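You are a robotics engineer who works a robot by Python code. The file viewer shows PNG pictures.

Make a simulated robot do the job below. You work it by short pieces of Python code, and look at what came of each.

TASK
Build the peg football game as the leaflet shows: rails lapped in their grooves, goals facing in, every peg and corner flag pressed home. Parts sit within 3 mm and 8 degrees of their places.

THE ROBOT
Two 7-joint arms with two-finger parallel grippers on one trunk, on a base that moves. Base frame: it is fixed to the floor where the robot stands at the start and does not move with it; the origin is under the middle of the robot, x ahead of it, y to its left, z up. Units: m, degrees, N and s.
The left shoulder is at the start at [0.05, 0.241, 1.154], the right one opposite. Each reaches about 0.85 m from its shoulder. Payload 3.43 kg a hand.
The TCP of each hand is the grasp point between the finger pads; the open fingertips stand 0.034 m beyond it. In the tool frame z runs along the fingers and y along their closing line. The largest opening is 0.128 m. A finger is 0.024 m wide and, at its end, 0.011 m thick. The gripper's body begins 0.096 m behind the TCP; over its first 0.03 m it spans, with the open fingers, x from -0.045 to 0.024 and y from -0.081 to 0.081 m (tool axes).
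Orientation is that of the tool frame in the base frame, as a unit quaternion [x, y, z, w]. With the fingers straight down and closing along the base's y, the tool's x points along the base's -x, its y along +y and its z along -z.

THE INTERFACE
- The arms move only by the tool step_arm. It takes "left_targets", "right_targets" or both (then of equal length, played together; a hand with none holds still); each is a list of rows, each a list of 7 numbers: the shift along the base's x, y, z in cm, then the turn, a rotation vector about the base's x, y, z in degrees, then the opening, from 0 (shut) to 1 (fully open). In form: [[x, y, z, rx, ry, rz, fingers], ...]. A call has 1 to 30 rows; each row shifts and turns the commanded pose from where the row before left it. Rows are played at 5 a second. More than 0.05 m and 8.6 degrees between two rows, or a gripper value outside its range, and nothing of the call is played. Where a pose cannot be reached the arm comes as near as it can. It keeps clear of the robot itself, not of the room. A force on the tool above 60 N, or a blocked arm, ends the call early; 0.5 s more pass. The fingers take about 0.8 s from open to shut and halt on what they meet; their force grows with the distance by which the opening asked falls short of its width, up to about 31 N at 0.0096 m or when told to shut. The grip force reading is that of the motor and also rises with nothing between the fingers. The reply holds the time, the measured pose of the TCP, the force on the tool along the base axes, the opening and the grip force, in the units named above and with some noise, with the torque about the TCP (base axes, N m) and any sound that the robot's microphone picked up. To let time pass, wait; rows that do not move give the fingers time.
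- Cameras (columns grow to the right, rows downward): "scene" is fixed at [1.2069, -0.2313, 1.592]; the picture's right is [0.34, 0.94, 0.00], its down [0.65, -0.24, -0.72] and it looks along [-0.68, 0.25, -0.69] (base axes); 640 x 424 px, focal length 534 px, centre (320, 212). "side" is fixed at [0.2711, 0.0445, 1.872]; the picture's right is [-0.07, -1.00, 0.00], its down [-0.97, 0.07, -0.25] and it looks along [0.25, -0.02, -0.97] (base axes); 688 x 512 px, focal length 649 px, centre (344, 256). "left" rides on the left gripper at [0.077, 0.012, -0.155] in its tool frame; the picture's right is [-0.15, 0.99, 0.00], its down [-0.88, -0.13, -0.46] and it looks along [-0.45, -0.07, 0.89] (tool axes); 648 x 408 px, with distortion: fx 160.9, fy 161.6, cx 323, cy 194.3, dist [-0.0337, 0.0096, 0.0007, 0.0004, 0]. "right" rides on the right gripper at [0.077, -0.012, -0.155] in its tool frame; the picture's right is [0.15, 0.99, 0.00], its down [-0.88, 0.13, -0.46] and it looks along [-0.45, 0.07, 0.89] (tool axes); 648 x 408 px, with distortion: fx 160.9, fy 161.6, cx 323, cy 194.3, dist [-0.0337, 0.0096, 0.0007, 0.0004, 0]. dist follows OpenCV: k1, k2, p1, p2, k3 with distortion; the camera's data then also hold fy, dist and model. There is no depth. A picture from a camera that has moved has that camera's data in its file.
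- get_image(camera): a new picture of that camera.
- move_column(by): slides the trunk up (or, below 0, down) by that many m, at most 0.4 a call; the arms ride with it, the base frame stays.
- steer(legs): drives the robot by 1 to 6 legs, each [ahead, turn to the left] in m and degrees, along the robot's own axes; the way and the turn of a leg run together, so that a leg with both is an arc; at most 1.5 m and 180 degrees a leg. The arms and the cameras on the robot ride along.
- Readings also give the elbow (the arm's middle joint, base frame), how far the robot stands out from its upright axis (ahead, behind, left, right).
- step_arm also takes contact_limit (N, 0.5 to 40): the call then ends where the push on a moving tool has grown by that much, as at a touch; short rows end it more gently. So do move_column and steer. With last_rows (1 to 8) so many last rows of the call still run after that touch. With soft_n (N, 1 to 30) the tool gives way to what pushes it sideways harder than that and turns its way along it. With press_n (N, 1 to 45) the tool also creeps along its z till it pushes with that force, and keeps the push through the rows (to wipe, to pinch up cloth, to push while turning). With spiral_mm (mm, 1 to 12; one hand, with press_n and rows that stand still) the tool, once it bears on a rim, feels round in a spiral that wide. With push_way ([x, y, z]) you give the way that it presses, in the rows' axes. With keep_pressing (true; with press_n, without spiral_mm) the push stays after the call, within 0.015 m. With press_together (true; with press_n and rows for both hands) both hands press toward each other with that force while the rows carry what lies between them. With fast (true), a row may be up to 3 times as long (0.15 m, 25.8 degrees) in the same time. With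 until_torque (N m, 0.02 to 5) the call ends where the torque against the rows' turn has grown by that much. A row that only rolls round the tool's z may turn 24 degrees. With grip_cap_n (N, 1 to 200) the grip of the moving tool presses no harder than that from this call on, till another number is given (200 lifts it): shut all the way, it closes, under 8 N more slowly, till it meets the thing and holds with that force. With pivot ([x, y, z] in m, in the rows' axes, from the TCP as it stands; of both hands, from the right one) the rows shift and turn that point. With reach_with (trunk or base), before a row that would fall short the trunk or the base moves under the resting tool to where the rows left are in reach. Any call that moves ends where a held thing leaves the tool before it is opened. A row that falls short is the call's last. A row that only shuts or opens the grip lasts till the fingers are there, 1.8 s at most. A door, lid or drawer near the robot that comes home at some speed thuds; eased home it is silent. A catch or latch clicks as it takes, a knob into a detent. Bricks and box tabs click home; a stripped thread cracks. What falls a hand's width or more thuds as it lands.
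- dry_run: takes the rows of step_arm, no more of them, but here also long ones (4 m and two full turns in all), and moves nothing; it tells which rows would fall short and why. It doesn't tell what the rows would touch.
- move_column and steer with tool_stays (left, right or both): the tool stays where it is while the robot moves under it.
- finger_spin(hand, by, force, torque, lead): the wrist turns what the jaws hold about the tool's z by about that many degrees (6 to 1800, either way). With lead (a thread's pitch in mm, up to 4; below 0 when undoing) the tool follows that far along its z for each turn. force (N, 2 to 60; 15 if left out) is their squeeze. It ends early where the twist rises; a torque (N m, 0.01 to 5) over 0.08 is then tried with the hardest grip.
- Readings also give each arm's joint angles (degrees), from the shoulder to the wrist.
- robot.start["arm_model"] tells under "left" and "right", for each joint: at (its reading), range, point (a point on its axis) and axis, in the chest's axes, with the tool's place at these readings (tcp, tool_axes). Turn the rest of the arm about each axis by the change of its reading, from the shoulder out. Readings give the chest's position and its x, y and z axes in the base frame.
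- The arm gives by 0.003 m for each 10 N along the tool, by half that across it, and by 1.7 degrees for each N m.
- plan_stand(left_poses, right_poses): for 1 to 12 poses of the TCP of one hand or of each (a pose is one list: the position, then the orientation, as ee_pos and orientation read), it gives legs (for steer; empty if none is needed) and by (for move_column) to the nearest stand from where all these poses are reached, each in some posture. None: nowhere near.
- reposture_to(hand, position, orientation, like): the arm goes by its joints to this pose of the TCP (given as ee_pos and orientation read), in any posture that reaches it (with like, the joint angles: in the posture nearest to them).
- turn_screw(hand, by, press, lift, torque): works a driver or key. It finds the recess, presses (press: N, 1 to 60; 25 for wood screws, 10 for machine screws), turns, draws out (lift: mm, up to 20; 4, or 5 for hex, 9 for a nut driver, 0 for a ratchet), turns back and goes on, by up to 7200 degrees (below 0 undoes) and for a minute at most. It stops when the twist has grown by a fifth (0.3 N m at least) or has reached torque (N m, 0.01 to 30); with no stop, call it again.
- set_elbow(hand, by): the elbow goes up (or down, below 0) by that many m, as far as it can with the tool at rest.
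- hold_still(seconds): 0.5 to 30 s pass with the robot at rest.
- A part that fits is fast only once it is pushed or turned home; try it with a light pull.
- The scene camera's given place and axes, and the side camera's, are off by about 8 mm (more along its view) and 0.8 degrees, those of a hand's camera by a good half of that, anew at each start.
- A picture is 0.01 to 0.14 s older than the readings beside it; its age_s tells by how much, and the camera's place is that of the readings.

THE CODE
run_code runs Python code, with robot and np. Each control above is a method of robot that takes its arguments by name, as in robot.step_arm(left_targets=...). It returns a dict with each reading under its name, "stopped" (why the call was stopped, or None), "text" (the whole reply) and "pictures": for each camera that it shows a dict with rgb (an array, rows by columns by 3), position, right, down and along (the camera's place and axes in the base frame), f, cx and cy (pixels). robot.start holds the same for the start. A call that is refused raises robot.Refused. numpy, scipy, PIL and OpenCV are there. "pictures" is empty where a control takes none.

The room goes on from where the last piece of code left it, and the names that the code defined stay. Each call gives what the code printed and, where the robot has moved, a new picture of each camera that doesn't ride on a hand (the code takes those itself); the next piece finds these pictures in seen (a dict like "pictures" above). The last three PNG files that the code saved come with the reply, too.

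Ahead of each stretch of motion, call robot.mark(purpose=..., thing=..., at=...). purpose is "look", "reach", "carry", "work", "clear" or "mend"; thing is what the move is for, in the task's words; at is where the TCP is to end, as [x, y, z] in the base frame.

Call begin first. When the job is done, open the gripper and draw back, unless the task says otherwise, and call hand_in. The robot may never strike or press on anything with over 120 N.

Request:
begin()

```text
The code runs in /workdir/runs/start0.
time_s: 0.0
left_ee_pos: [0.4368, 0.0623, 1.0648]
left_orientation: [-0.001, 1.0, 0.0, 0.001]
left_wrist_force: [-0.3, 0.1, 0.2]
left_wrist_torque: [0.01, 0.01, -0.02]
left_opening: 0.1278
left_finger_force: 0.1
left_joint angles: [111.5, 22.0, -90.7, 92.7, -69.7, 96.3, -108.2]
left_elbow: [0.3265, 0.3375, 1.2591]
right_ee_pos: [0.381, -0.3352, 1.1083]
right_orientation: [0.001, 1.0, 0.0, 0.001]
right_wrist_force: [0.0, 0.1, -0.3]
right_wrist_torque: [0.0, 0.03, 0.02]
right_opening: 0.128
right_finger_force: 0.1
right_joint angles: [-13.6, 129.7, 27.4, 107.1, -50.6, 86.9, -149.6]
right_elbow: [0.1148, -0.4756, 1.3489]
trunk travel left (down, up): [-0.325, 0.076]
robot x, y, heading: [0.0015, 0.0027, -0.1]
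stands out: [0.481, 0.28, 0.395, 0.548]
chest position: [-0.0005, -0.0009, 1.1534]
chest axes: [[1.0, 0.0, 0.0], [0.0, 1.0, 0.0], [0.0, 0.0, 1.0]]
at 0 s; pictures: scene, side
```

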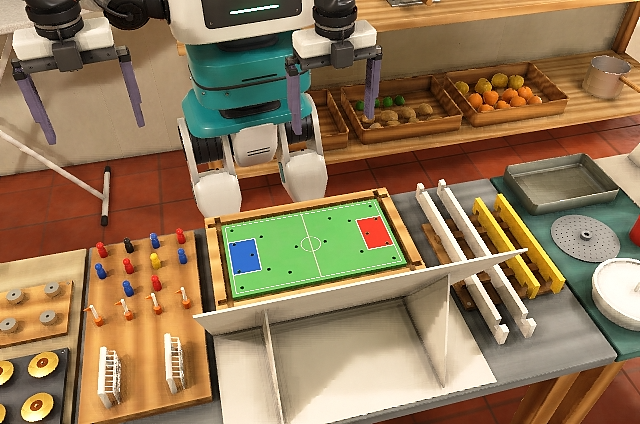

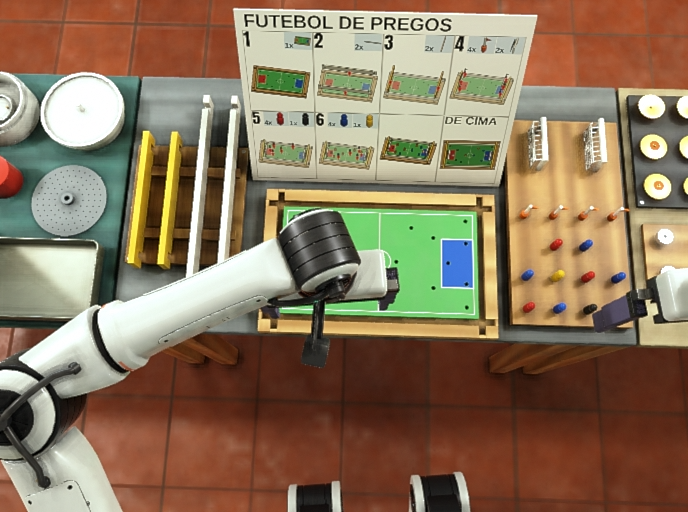

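```python
from PIL import Image
import cv2, json
print(robot.start.keys())
for k,v in robot.start.items():
    if k not in('pictures',): print(k, v if k!='text' else '')
def save(name, rgb, box=None, s=1):
    im=Image.fromarray(np.asarray(rgb).astype(np.uint8))
    if box: im=im.crop(box)
    if s!=1: im=im.resize((int(im.width*s),int(im.height*s)),Image.LANCZOS)
    im.save(name)
P0=robot.start['pictures']
print(P0['side'].keys())
r=robot.get_image(camera='left'); L=r['pictures']['left']
r=robot.get_image(camera='right'); R=r['pictures']['right']
print({k:v for k,v in L.items() if k!='rgb'})
save('leaf.png',P0['side']['rgb'],(225,0,545,195),4.5)
save('l.png',L['rgb'],s=2); save('r.png',R['rgb'],s=2)
```

```text
dict_keys(['stopped', 'text', 'time_s', 'left_ee_pos', 'left_orientation', 'left_wrist_force', 'left_wrist_torque', 'left_opening', 'left_finger_force', 'left_joint angles', 'left_elbow', 'right_ee_pos', 'right_orientation', 'right_wrist_force', 'right_wrist_torque', 'right_opening', 'right_finger_force', 'right_joint angles', 'right_elbow', 'trunk travel left (down, up)', 'robot x, y, heading', 'stands out', 'chest position', 'chest axes', 'pictures', 'arm_model'])
stopped None
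text 
time_s 0.0
left_ee_pos [0.4368, 0.0623, 1.0648]
left_orientation [-0.001, 1.0, 0.0, 0.001]
left_wrist_force [-0.3, 0.1, 0.2]
left_wrist_torque [0.01, 0.01, -0.02]
left_opening 0.1278
left_finger_force 0.1
left_joint angles [111.5, 22.0, -90.7, 92.7, -69.7, 96.3, -108.2]
left_elbow [0.3265, 0.3375, 1.2591]
right_ee_pos [0.381, -0.3352, 1.1083]
right_orientation [0.001, 1.0, 0.0, 0.001]
right_wrist_force [0.0, 0.1, -0.3]
right_wrist_torque [0.0, 0.03, 0.02]
right_opening 0.128
right_finger_force 0.1
right_joint angles [-13.6, 129.7, 27.4, 107.1, -50.6, 86.9, -149.6]
right_elbow [0.1148, -0.4756, 1.3489]
trunk travel left (down, up) [-0.325, 0.076]
robot x, y, heading [0.0015, 0.0027, -0.1]
stands out [0.481, 0.28, 0.395, 0.548]
chest position [-0.0005, -0.0009, 1.1534]
chest axes [[1.0, 0.0, 0.0], [0.0, 1.0, 0.0], [0.0, 0.0, 1.0]]
arm_model {'left': {'at': [111.46, 21.98, -90.68, 92.65, -69.75, 96.28, -108.24], 'range': [[-66.0, 170.0], [-23.0, 147.0], [-147.0, 147.0], [2.0, 144.0], [-164.0, 164.0], [-115.0, 115.0], [-172.0, 172.0]], 'point': [[0.05, 0.1767, 0.0], [0.05, 0.2411, 0.0], [0.1303, 0.276, 0.0316], [0.3246, 0.3386, 0.1077], [0.3721, 0.2546, 0.1252], [0.4358, 0.0621, 0.1476], [0.4359, 0.0621, 0.0926]], 'axis': [[0.0, -1.0, 0.0], [-0.3659, 0.0, 0.9307], [-0.863, -0.3742, -0.3393], [0.3617, 0.011, -0.9322], [-0.3122, 0.9436, -0.11], [0.9493, 0.3142, 0.0008], [-0.0009, 0.0004, 1.0]], 'slides': [False, False, False, False, False, False, False], 'tcp': [0.4361, 0.0621, -0.0884], 'tool_axes': [[-1.0, -0.0012, -0.0009], [-0.0012, 1.0, -0.0004], [0.0009, -0.0004, -1.0]]}, 'right': {'at': [-13.65, 129.74, 27.35, 107.07, -50.6, 86.86, -149.56], 'range': [[-66.0, 170.0], [-23.0, 147.0], [-147.0, 147.0], [2.0, 144.0], [-164.0, 164.0], [-115.0, 115.0], [-172.0, 172.0]],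 'point': [[0.05, -0.1768, 0.0], [0.05, -0.2412, 0.0], [0.064, -0.3127, 0.0578], [0.1157, -0.4736, 0.1953], [0.2067, -0.438, 0.2027], [0.3823, -0.3347, 0.1916], [0.3823, -0.3346, 0.1366]], 'axis': [[0.0, -1.0, 0.0], [-0.9718, 0.0, 0.2359], [0.1508, -0.7689, 0.6213], [-0.2853, 0.5679, 0.7721], [0.8605, 0.5065, -0.0545], [-0.5072, 0.8618, 0.0008], [-0.0002, 0.0008, -1.0]], 'slides': [False, False, False, False, False, False, False], 'tcp': [0.3822, -0.3345, -0.0444], 'tool_axes': [[-1.0, -0.0006, 0.0002], [-0.0006, 1.0, 0.0008], [-0.0002, 0.0008, -1.0]]}}
dict_keys(['position', 'right', 'down', 'along', 'f', 'cx', 'cy', 'age_s', 'rgb'])
{'position': array([0.3586, 0.0733, 1.2209]), 'right': array([ 1.451e-01,  9.894e-01, -3.000e-04]), 'down': array([ 0.8807, -0.1291,  0.4558]), 'along': array([ 0.4509, -0.0664, -0.8901]), 'f': 160.9, 'cx': 323.0, 'cy': 194.3, 'fy': 161.6, 'dist': array([-0.0337,  0.0096,  0.0007,  0.0004,  0.    ]), 'model': 'radial', 'age_s': 0.028}
at 0 s; pictures: leaf.png, l.png, r.png
```

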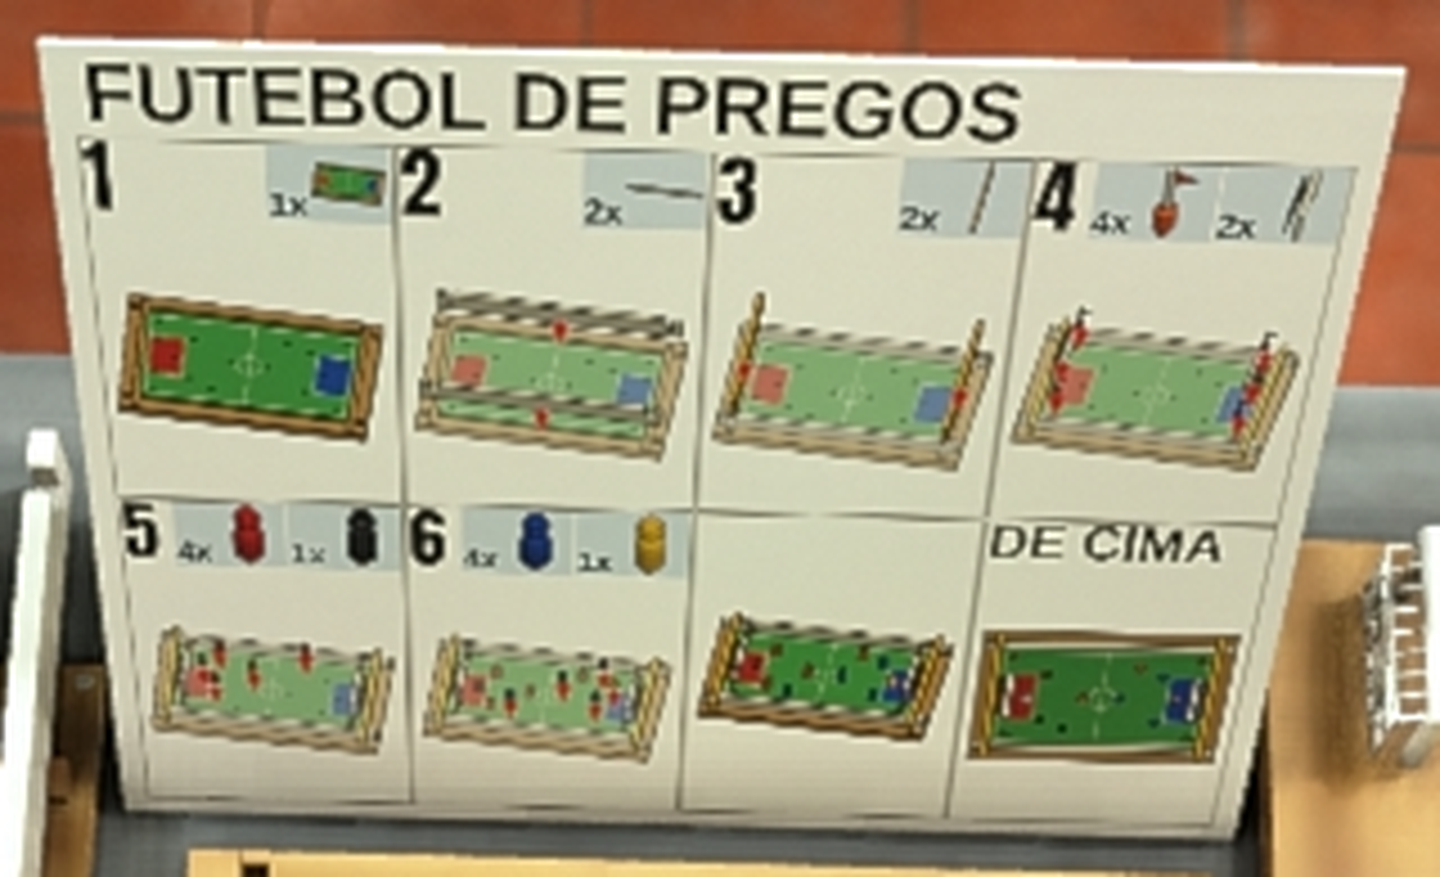

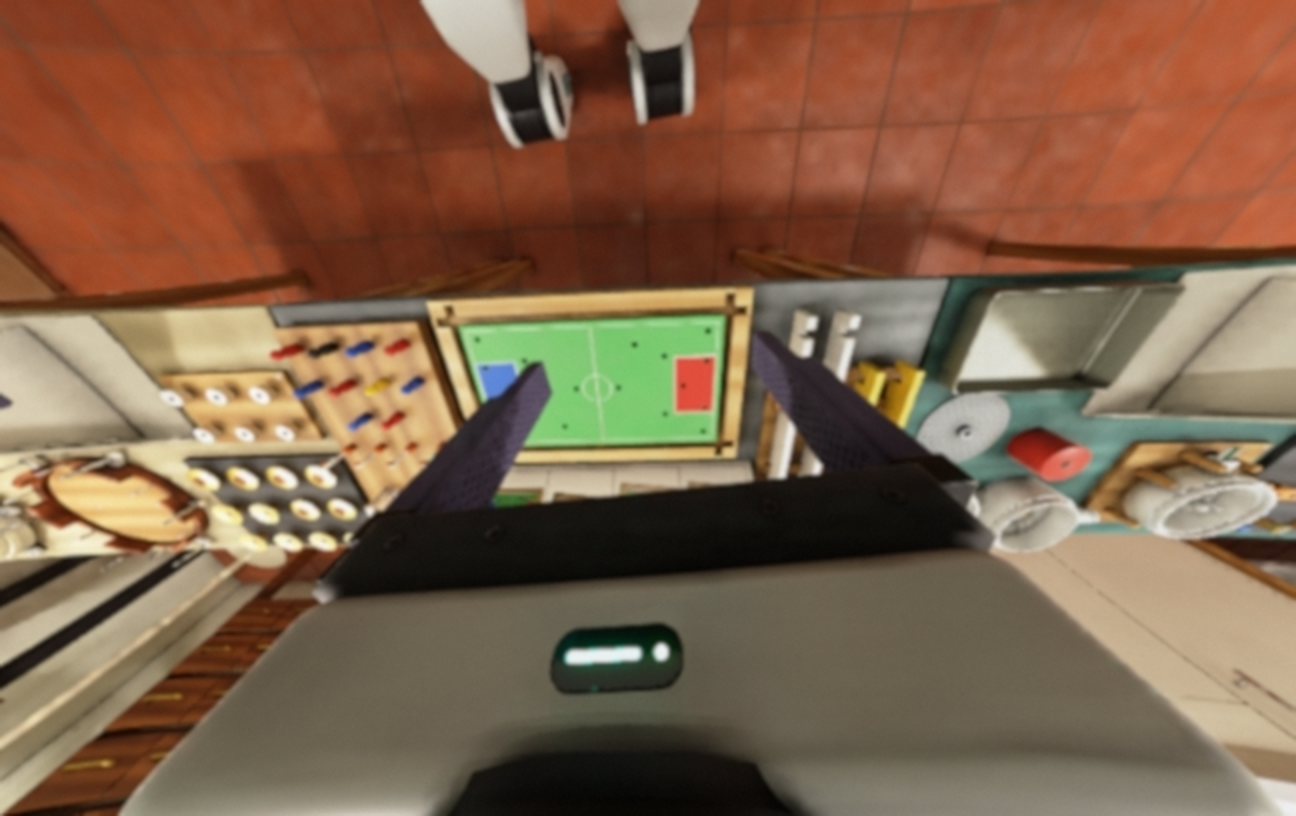

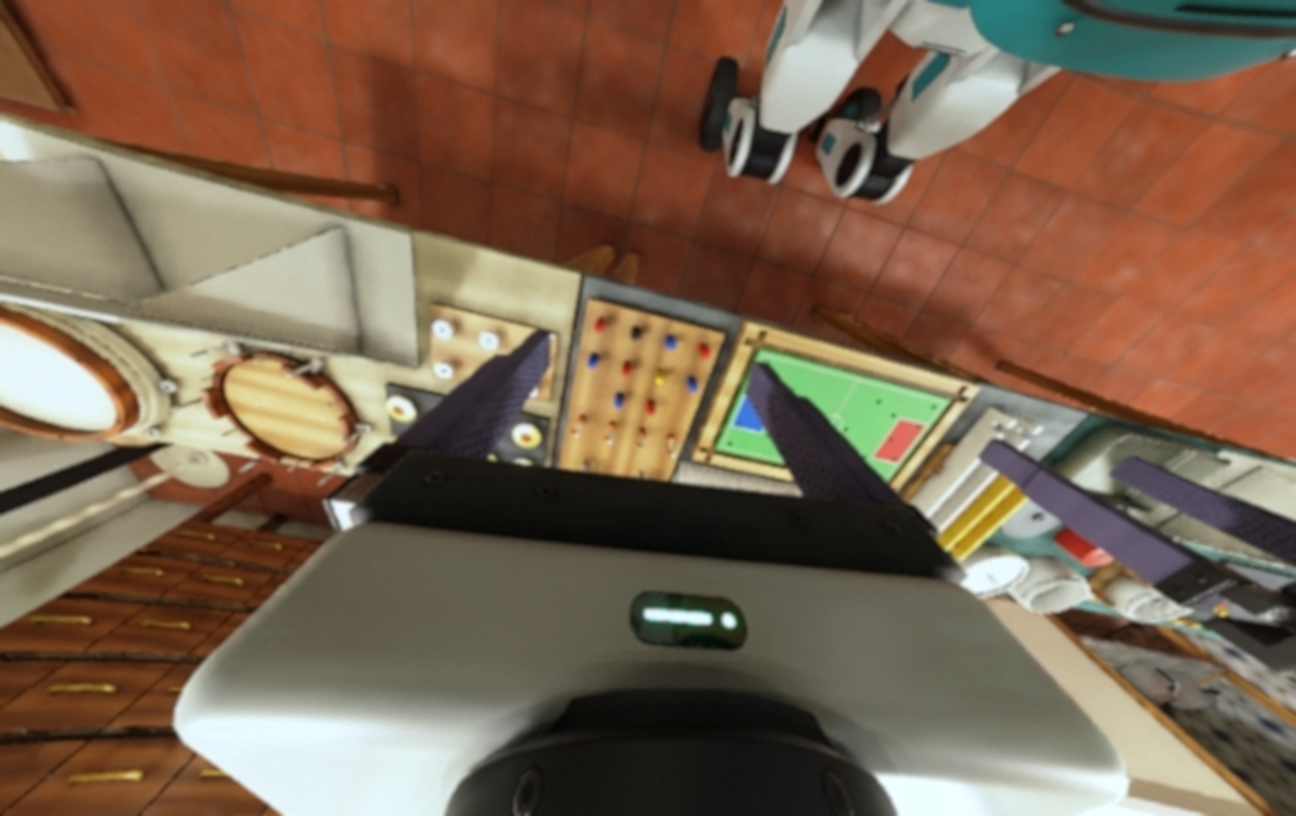

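```python
def avg(cam,n=6):
    ims=[];
    for i in range(n):
        p=robot.get_image(camera=cam)['pictures'][cam]; ims.append(np.asarray(p['rgb']).astype(float))
    p=dict(p); p['rgb']=np.mean(ims,0); p['std']=np.std(ims,0).mean()
    return p
S0=avg('side',10); C0=avg('scene',10)
print(S0['std'],C0['std'])
print({k:v for k,v in S0.items() if k!='rgb'}); print({k:v for k,v in C0.items() if k!='rgb'})
save('a.png',S0['rgb'],(375,108,515,185),10)
save('b.png',S0['rgb'],(245,108,385,185),10)
save('c.png',S0['rgb'],(375,30,530,112),9)
```

```text
0.7451594366675723 0.7120520808322587
{'position': array([0.2711, 0.0445, 1.872 ]), 'right': array([-0.0711, -0.9975,  0.    ]), 'down': array([-0.9661,  0.0689, -0.2488]), 'along': array([ 0.2481, -0.0177, -0.9686]), 'f': 649.2, 'cx': 344.0, 'cy': 256.0, 'age_s': 0.105, 'std': np.float64(0.7451594366675723)}
{'position': array([ 1.2069, -0.2313,  1.592 ]), 'right': array([0.3421, 0.9397, 0.    ]), 'down': array([ 0.6501, -0.2367, -0.722 ]), 'along': array([-0.6785,  0.247 , -0.6919]), 'f': 533.5, 'cx': 320.0, 'cy': 212.0, 'age_s': 0.079, 'std': np.float64(0.7120520808322587)}
at 0 s; pictures: a.png, b.png, c.png
```

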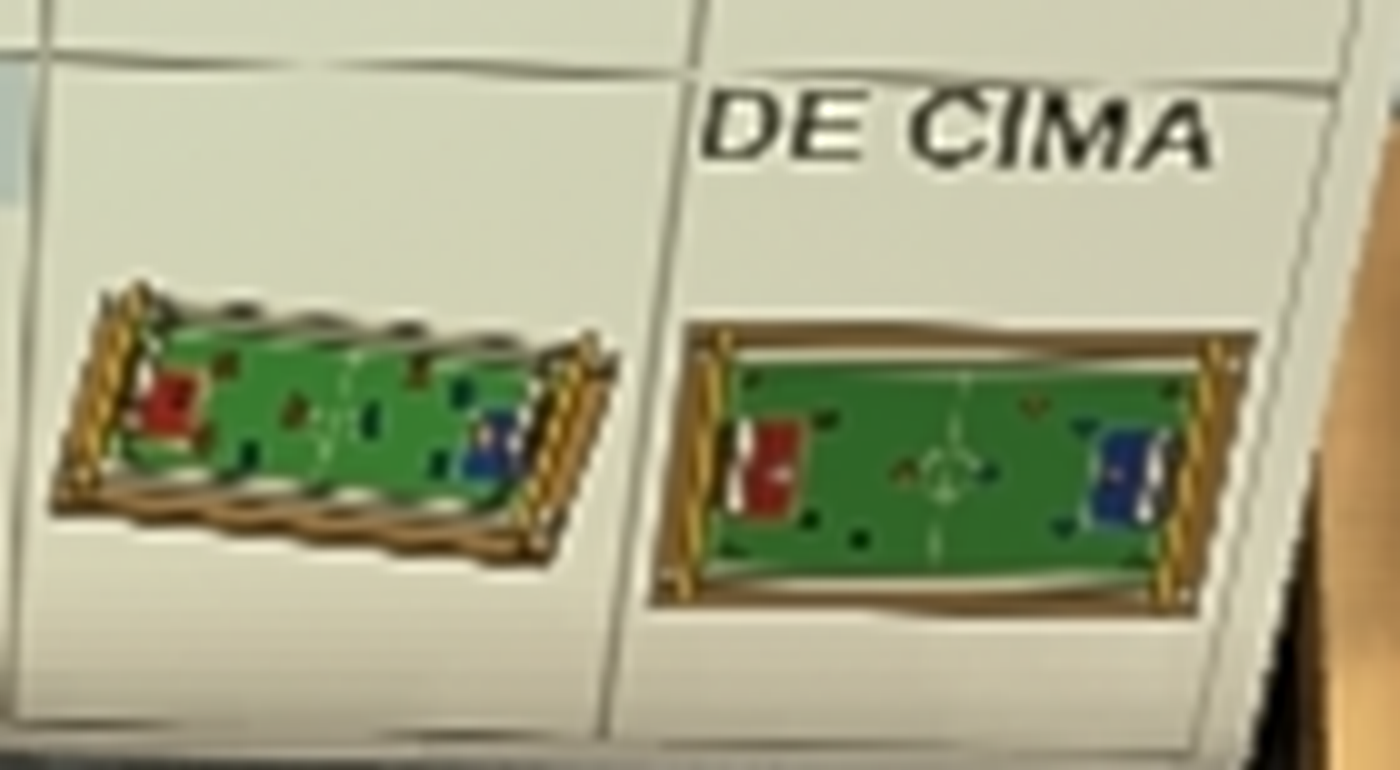

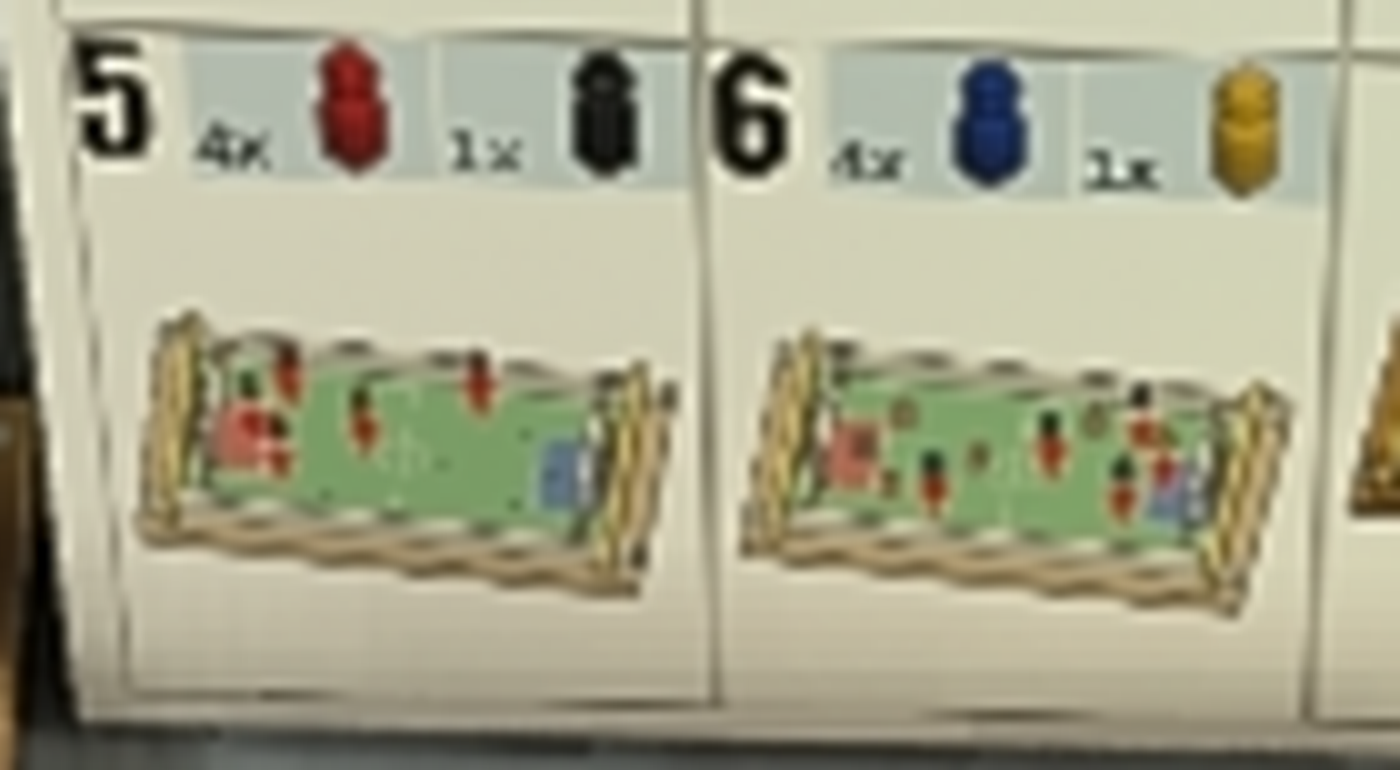

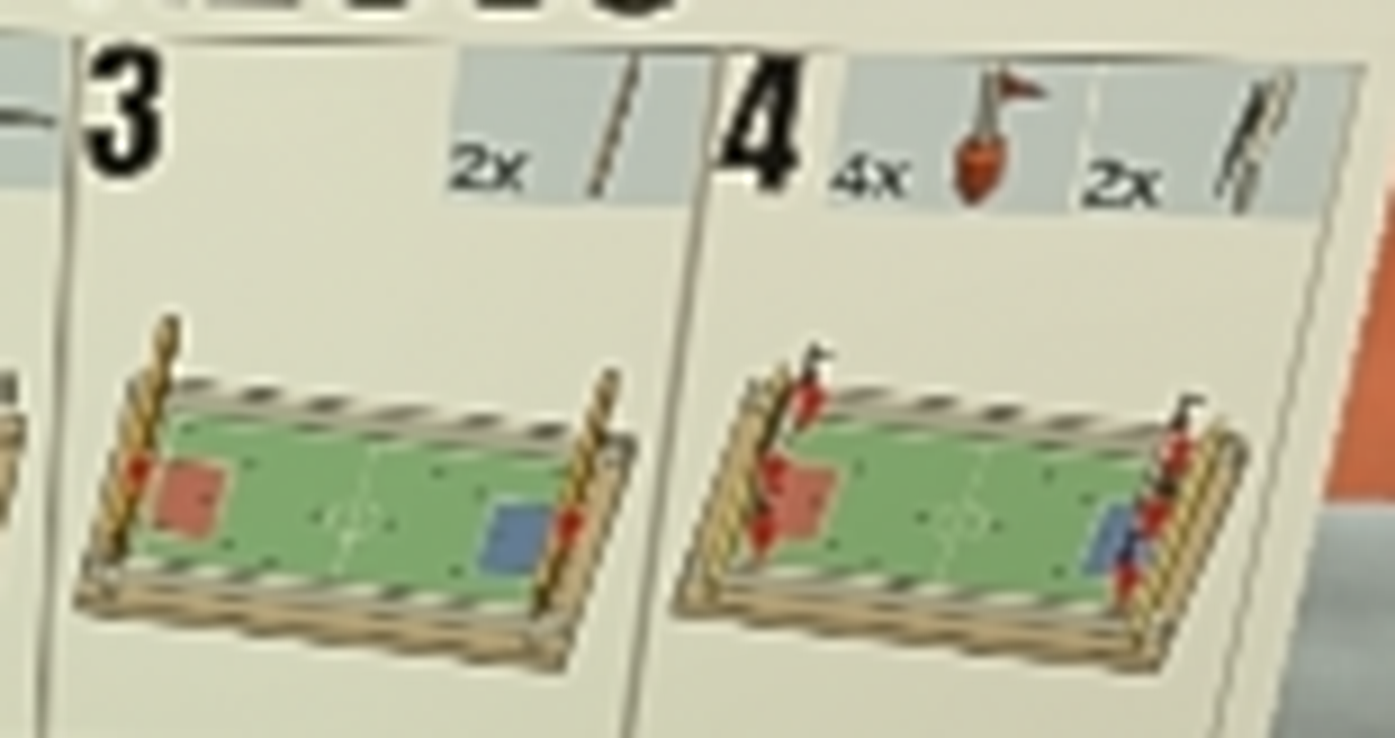

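```python
save('a.png',C0['rgb'],(70,215,220,424),6)
save('b.png',C0['rgb'],(190,175,440,325),6)
save('c.png',C0['rgb'],(400,165,580,355),7)
```

```text
at 0 s; pictures: a.png, b.png, c.png
```

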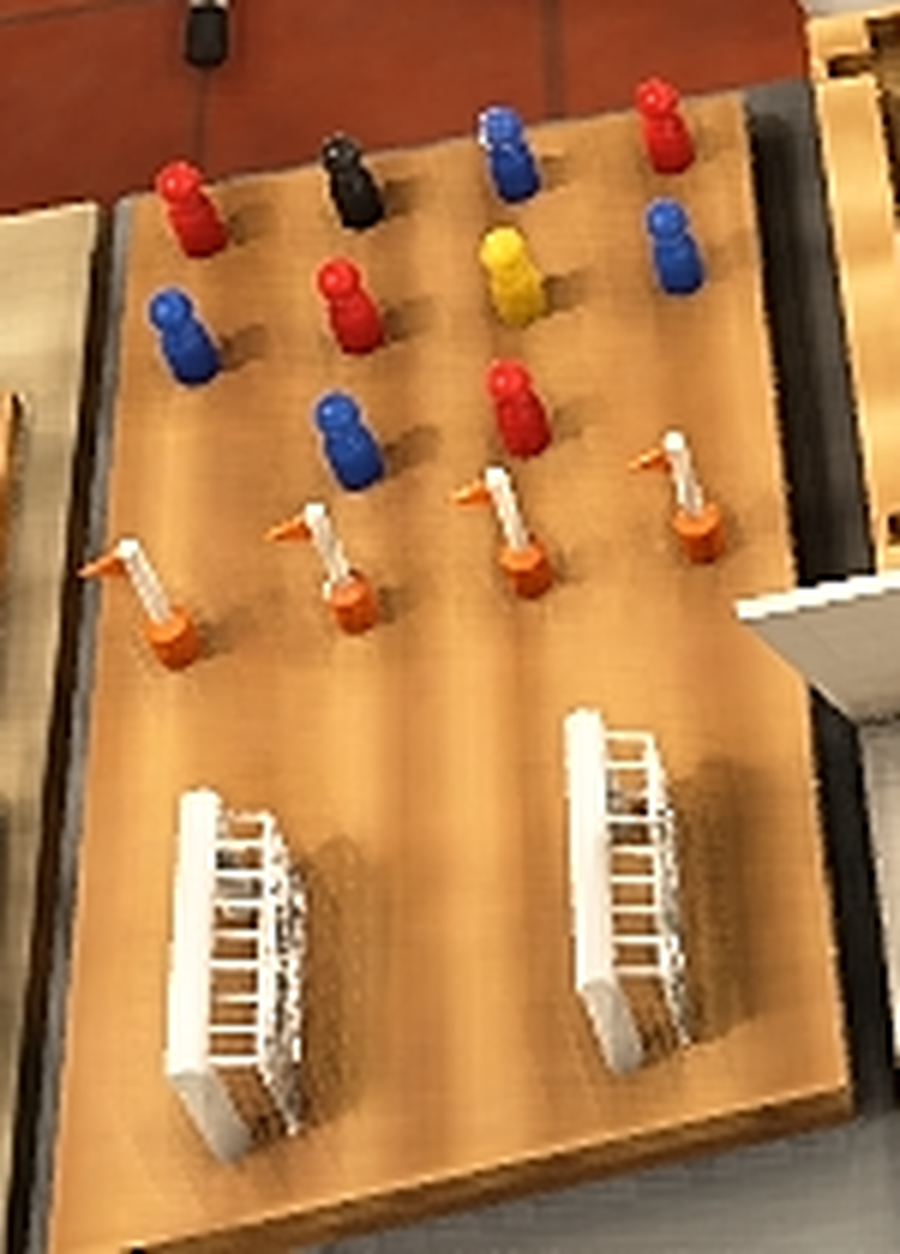

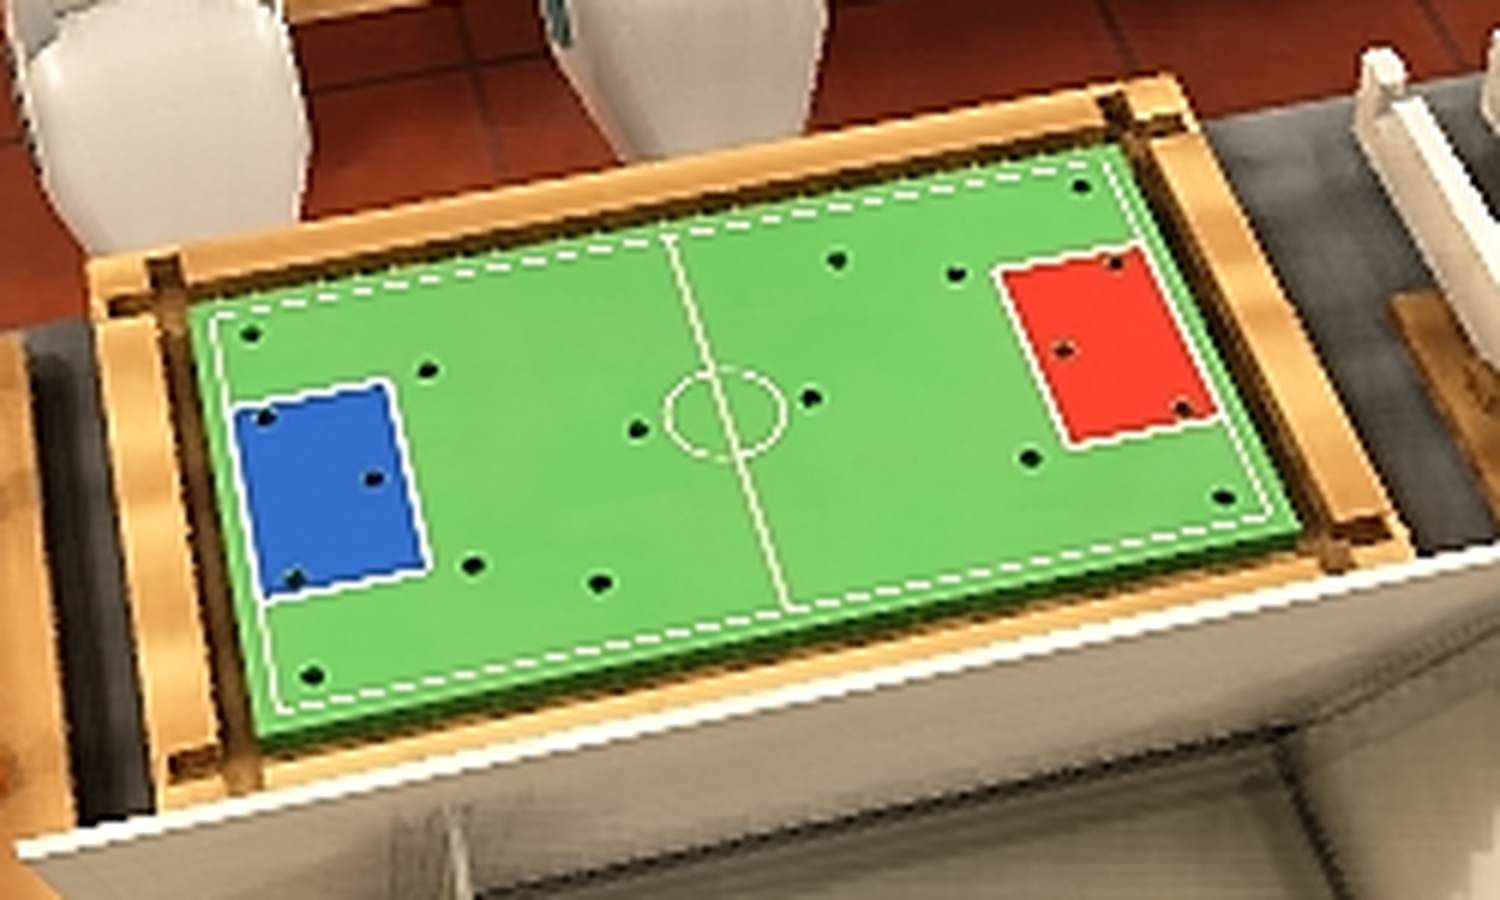

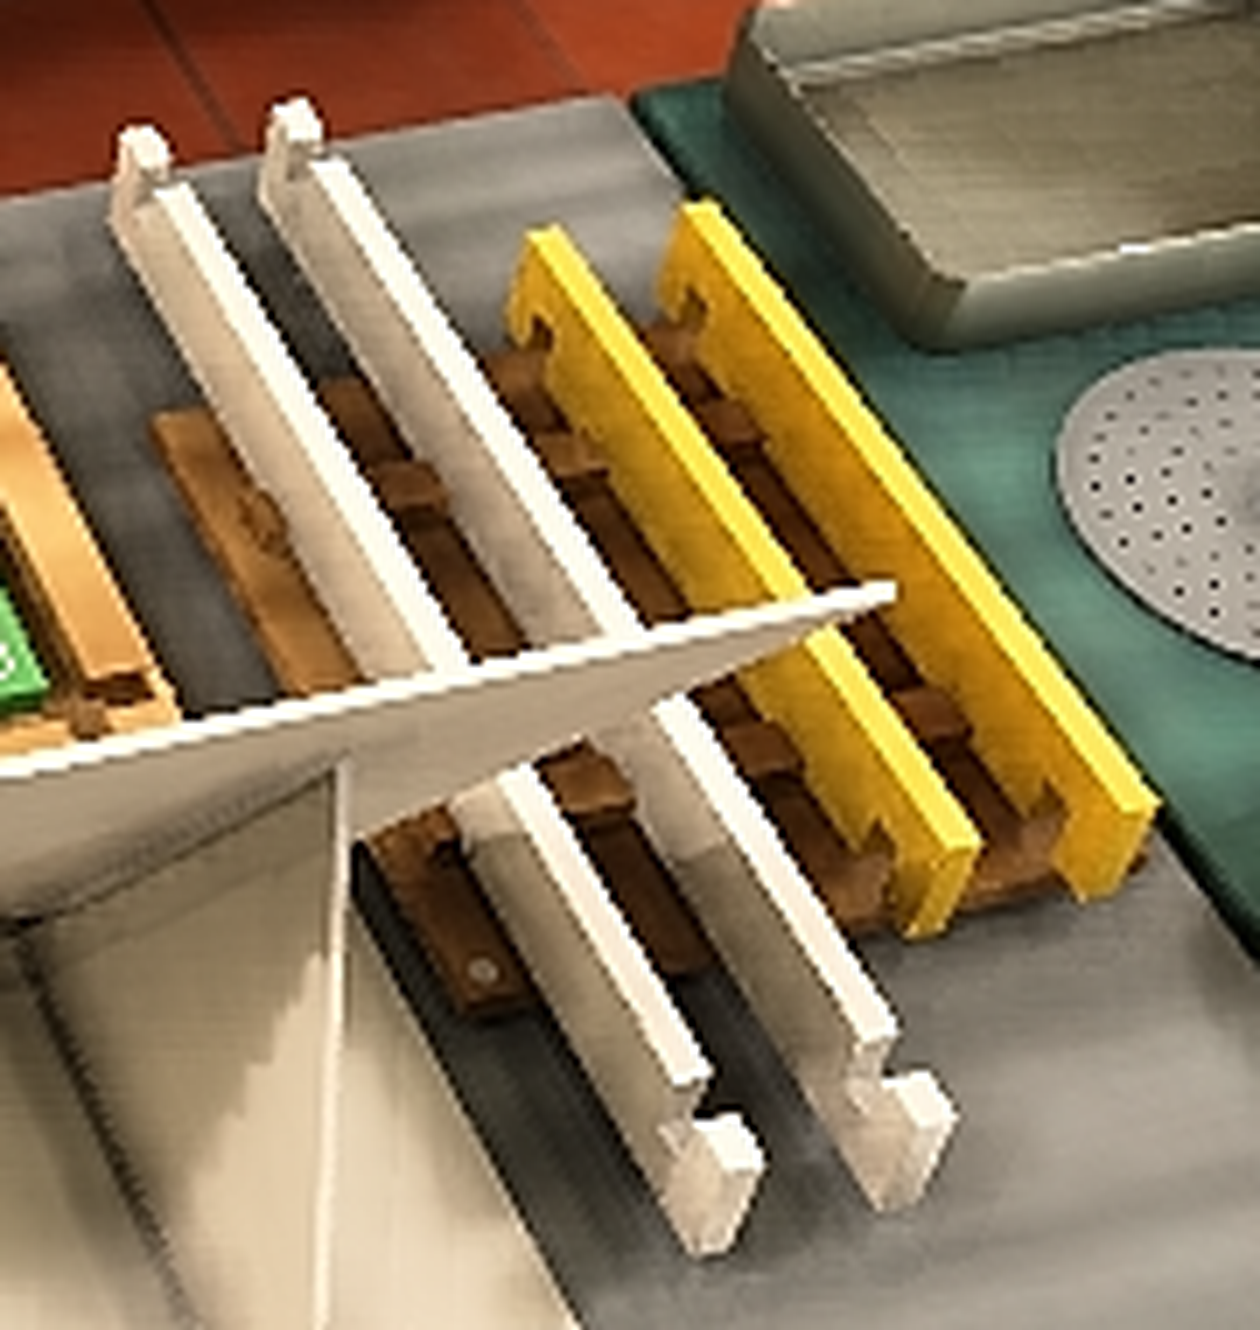

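```python
save('a.png',S0['rgb'],(495,105,650,340),6)
save('b.png',S0['rgb'],(250,180,510,345),6)
save('c.png',S0['rgb'],(115,85,265,300),6)
```

```text
at 0 s; pictures: a.png, b.png, c.png
```

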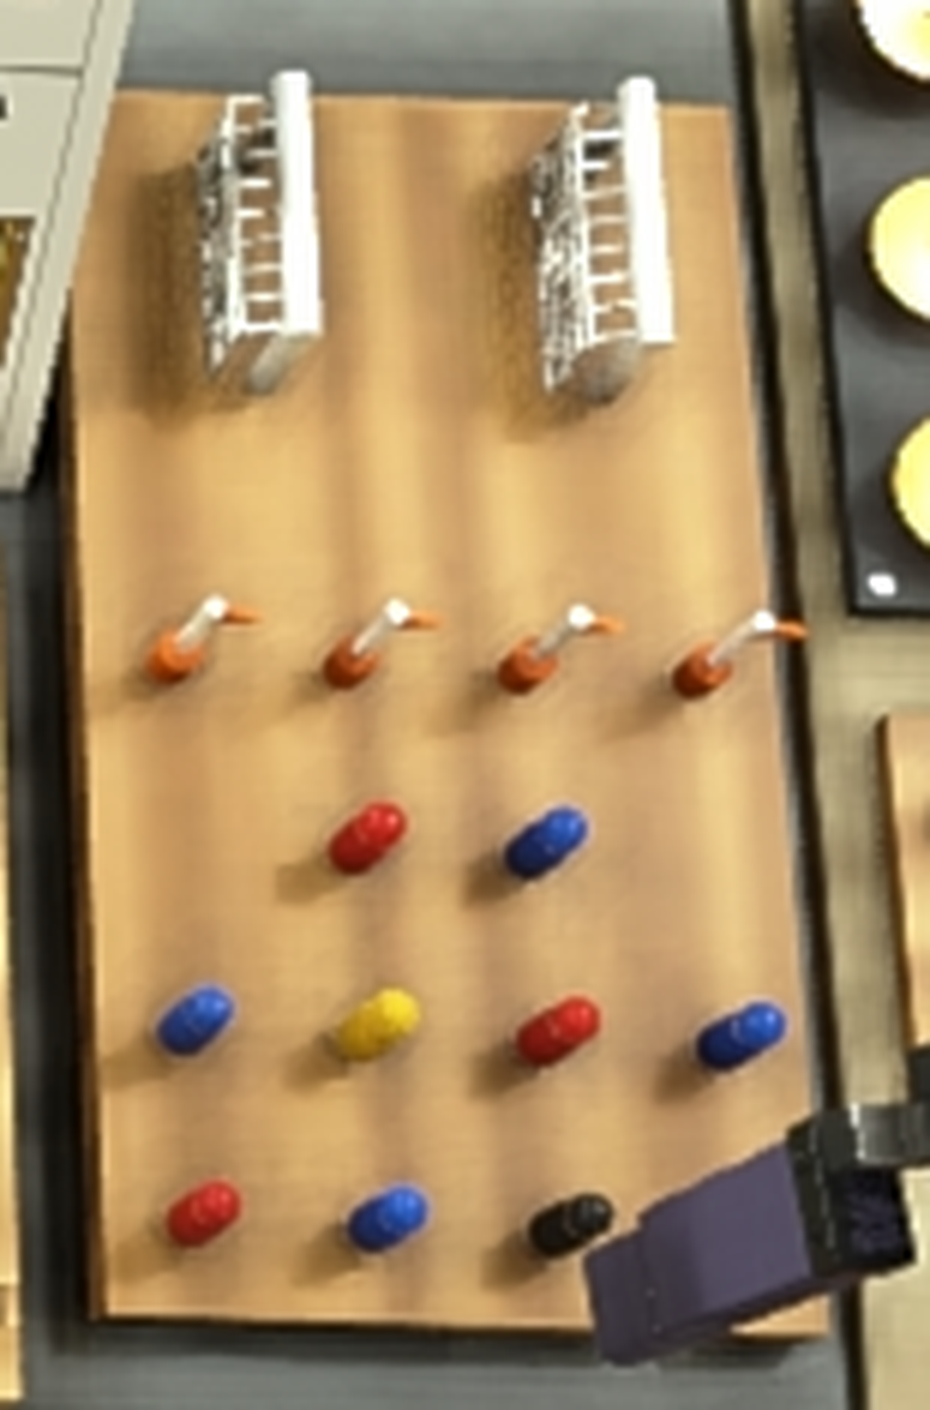

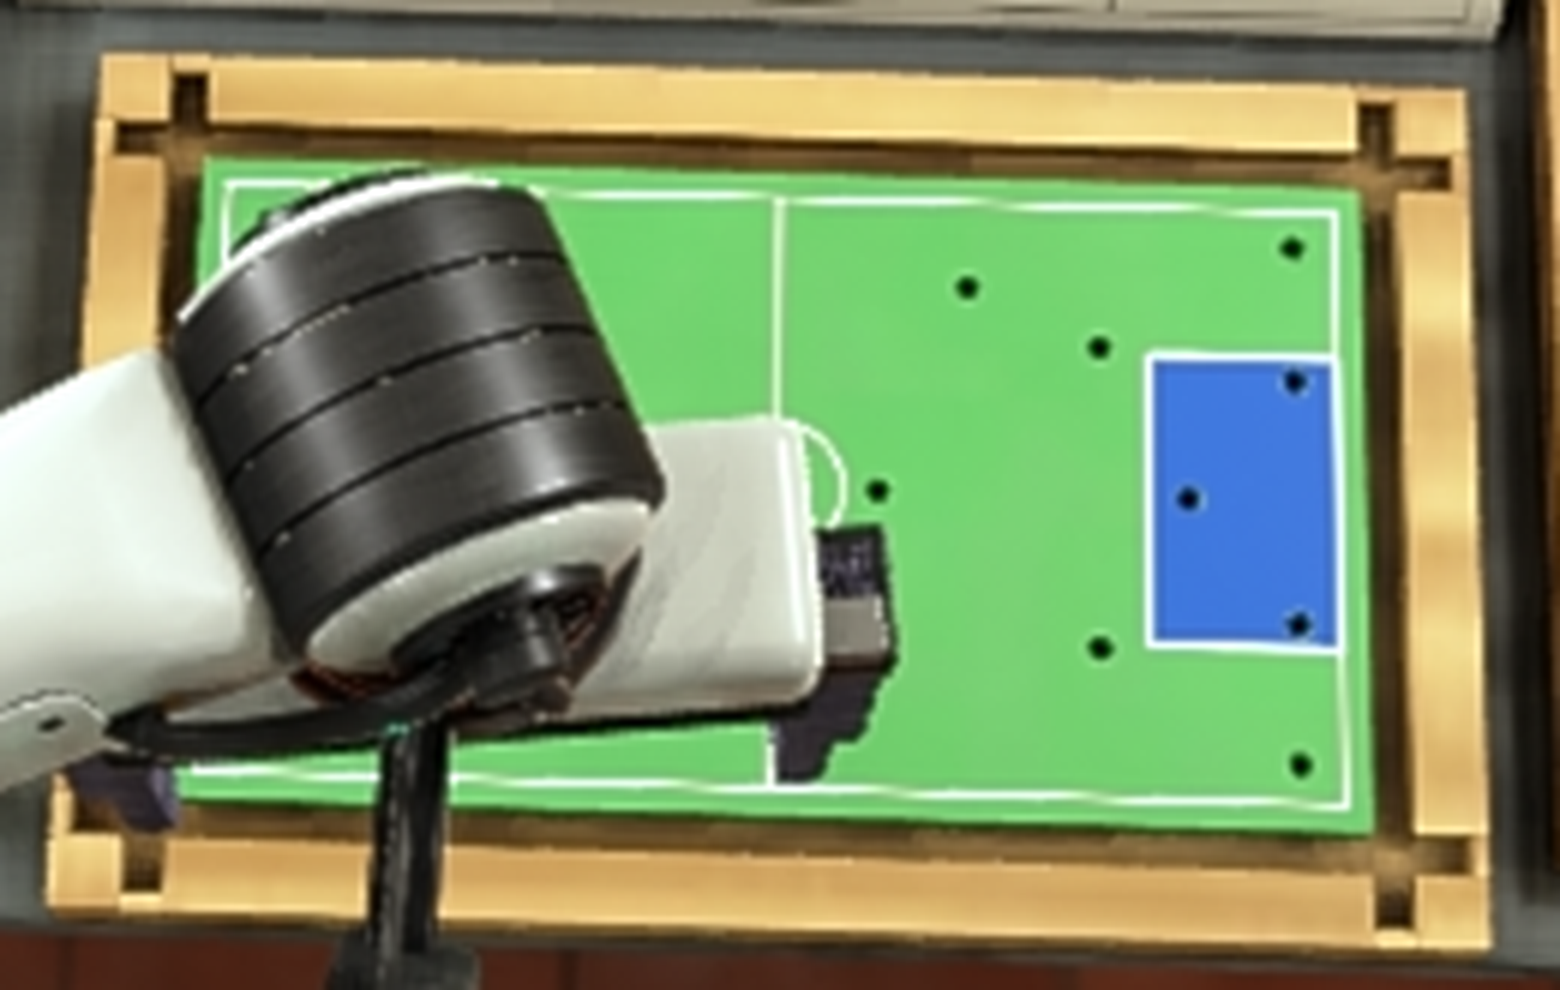

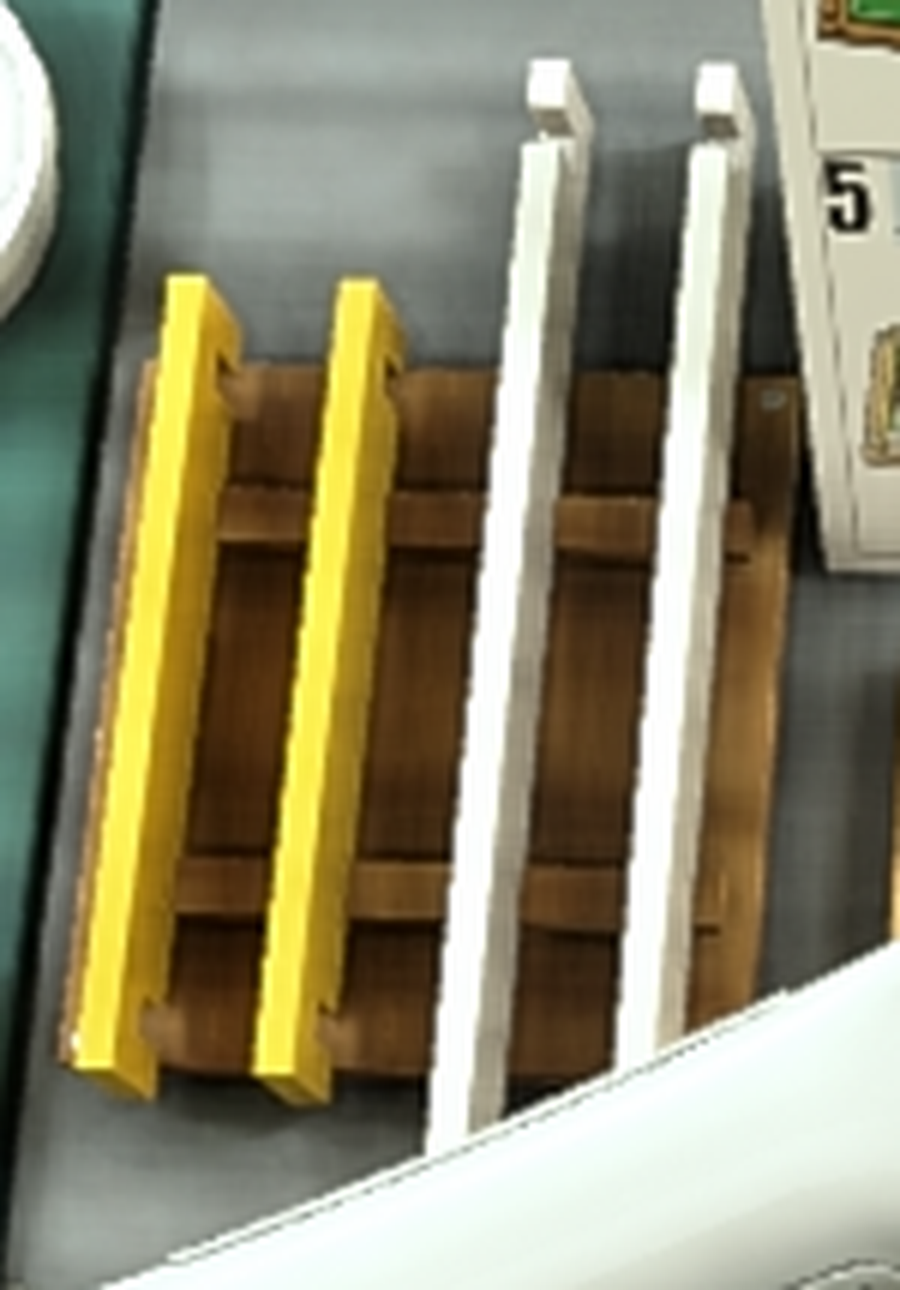

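```python
from scipy.spatial.transform import Rotation as Rot
from scipy.optimize import least_squares
from scipy import ndimage as ndi
np.set_printoptions(precision=4,suppress=True,linewidth=160)
L0=avg('left',8); R0=avg('right',8)
st0=robot.get_image(camera='left')
def camR(p): 
    M=np.array([p['right'],p['down'],p['along']],float).T
    return Rot.from_matrix(M).as_matrix()
def proj(p,X):
    X=np.atleast_2d(np.asarray(X,float)); Rm=p.get('R'); 
    if Rm is None: Rm=camR(p)
    c=(X-np.asarray(p['position']))@Rm
    x=c[:,0]/c[:,2]; y=c[:,1]/c[:,2]
    if 'dist' in p:
        k1,k2,p1,p2,k3=p['dist']; r2=x*x+y*y; g=1+k1*r2+k2*r2*r2+k3*r2**3
        x,y=x*g+2*p1*x*y+p2*(r2+2*x*x), y*g+p1*(r2+2*y*y)+2*p2*x*y
    return np.c_[p['f']*x+p['cx'],p.get('fy',p['f'])*y+p['cy']]
def ray(p,uv):
    uv=np.atleast_2d(np.asarray(uv,float)); Rm=p.get('R')
    if Rm is None: Rm=camR(p)
    xd=(uv[:,0]-p['cx'])/p['f']; yd=(uv[:,1]-p['cy'])/p.get('fy',p['f']); x,y=xd.copy(),yd.copy()
    if 'dist' in p:
        k1,k2,p1,p2,k3=p['dist']
        for i in range(30):
            r2=x*x+y*y; g=1+k1*r2+k2*r2*r2
            x,y=(xd-2*p1*x*y-p2*(r2+2*x*x))/g,(yd-p1*(r2+2*y*y)-2*p2*x*y)/g
    d=np.c_[x,y,np.ones_like(x)]@Rm.T
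    return d/np.linalg.norm(d,axis=1)[:,None]
def onz(p,uv,z):
    d=ray(p,uv); o=np.asarray(p['position']); return o+d*((z-o[2])/d[:,2])[:,None]
def tri(obs):
    A=np.zeros((3,3));b=np.zeros(3)
    for p,uv in obs:
        d=ray(p,uv)[0]; M=np.eye(3)-np.outer(d,d); A+=M;b+=M@np.asarray(p['position'])
    X=np.linalg.solve(A,b); return X,[np.round(proj(p,X)[0]-uv,1) for p,uv in obs]
def dark(p,uv,r=3.0,it=3):
    # sub-pixel centre of a dark dot
    g=np.asarray(p['rgb'],float).max(2); u,v=uv
    for i in range(it):
        R_=int(np.ceil(r))+2; u0,v0=int(round(u)),int(round(v))
        yy,xx=np.mgrid[v0-R_:v0+R_+1,u0-R_:u0+R_+1]; w=g[yy,xx]; d=np.hypot(xx-u,yy-v)
        bg=np.median(w[(d>r)&(d<r+2)]); ww=np.clip(bg*0.92-w,0,None)*(d<=r)
        if ww.sum()==0: return None
        u=(ww*xx).sum()/ww.sum(); v=(ww*yy).sum()/ww.sum()
    return np.array([u,v])
# scene holes (crop 190,175 x6)
hs={'cRN':(251,333),'cRF':(313,676),'cLN':(1080,187),'cLF':(1224,497),'gRN':(265,417),'gRF':(294,578),'gLN':(1115,263),'gLF':(1183,409),
'kR':(373,479),'kL':(1063,350),'dRN':(428,370),'dRF':(473,565),'dLN':(956,274),'dLF':(1030,458),'mR':(638,430),'mL':(811,398),'fR':(600,583),'fL':(837,260)}
obsC={k:dark(C0,(190+u/6-.5,175+v/6-.5)) for k,(u,v) in hs.items()}
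hs={'cRF':(1291,248),'cRN':(1300,765),'gRF':(1294,381),'gRN':(1298,625),'kR':(1188,498),'dRF':(1099,347),'dRN':(1100,648),'fR':(967,288),'mR':(877,490)}
obsS={k:dark(S0,(250+u/6-.5,180+v/6-.5)) for k,(u,v) in hs.items()}
for k in obsS: print(k,*tri([(C0,obsC[k]),(S0,obsS[k])]))
save('a.png',L0['rgb'],(200,130,390,245),8)
save('b.png',R0['rgb'],(270,130,500,265),7)
save('c.png',L0['rgb'],(120,140,250,260),9)
```

```text
cRF [ 0.5881 -0.1701  0.8267] [array([-6.9, -0.1]), array([-7.4, -1.1])]
cRN [ 0.4418 -0.1548  0.8282] [array([-6.3, -0.3]), array([-7.7, -1.3])]
gRF [ 0.5498 -0.1663  0.8264] [array([-6.8, -0.2]), array([-7.5, -1.2])]
gRN [ 0.4801 -0.159   0.8286] [array([-6.3, -0.3]), array([-7.4, -1.2])]
kR [ 0.5182 -0.1328  0.8277] [array([-6.6, -0.1]), array([-7.5, -1.3])]
dRF [ 0.5634 -0.1129  0.8272] [array([-6.7, -0. ]), array([-7.4, -1.4])]
dRN [ 0.4783 -0.1041  0.8279] [array([-6.4, -0.1]), array([-7.6, -1.5])]
fR [ 0.5838 -0.078   0.8269] [array([-6.8,  0.1]), array([-7.3, -1.6])]
mR [ 0.5272 -0.0474  0.8274] [array([-6.6,  0.1]), array([-7.5, -1.7])]
at 0 s; pictures: a.png, b.png, c.png
```

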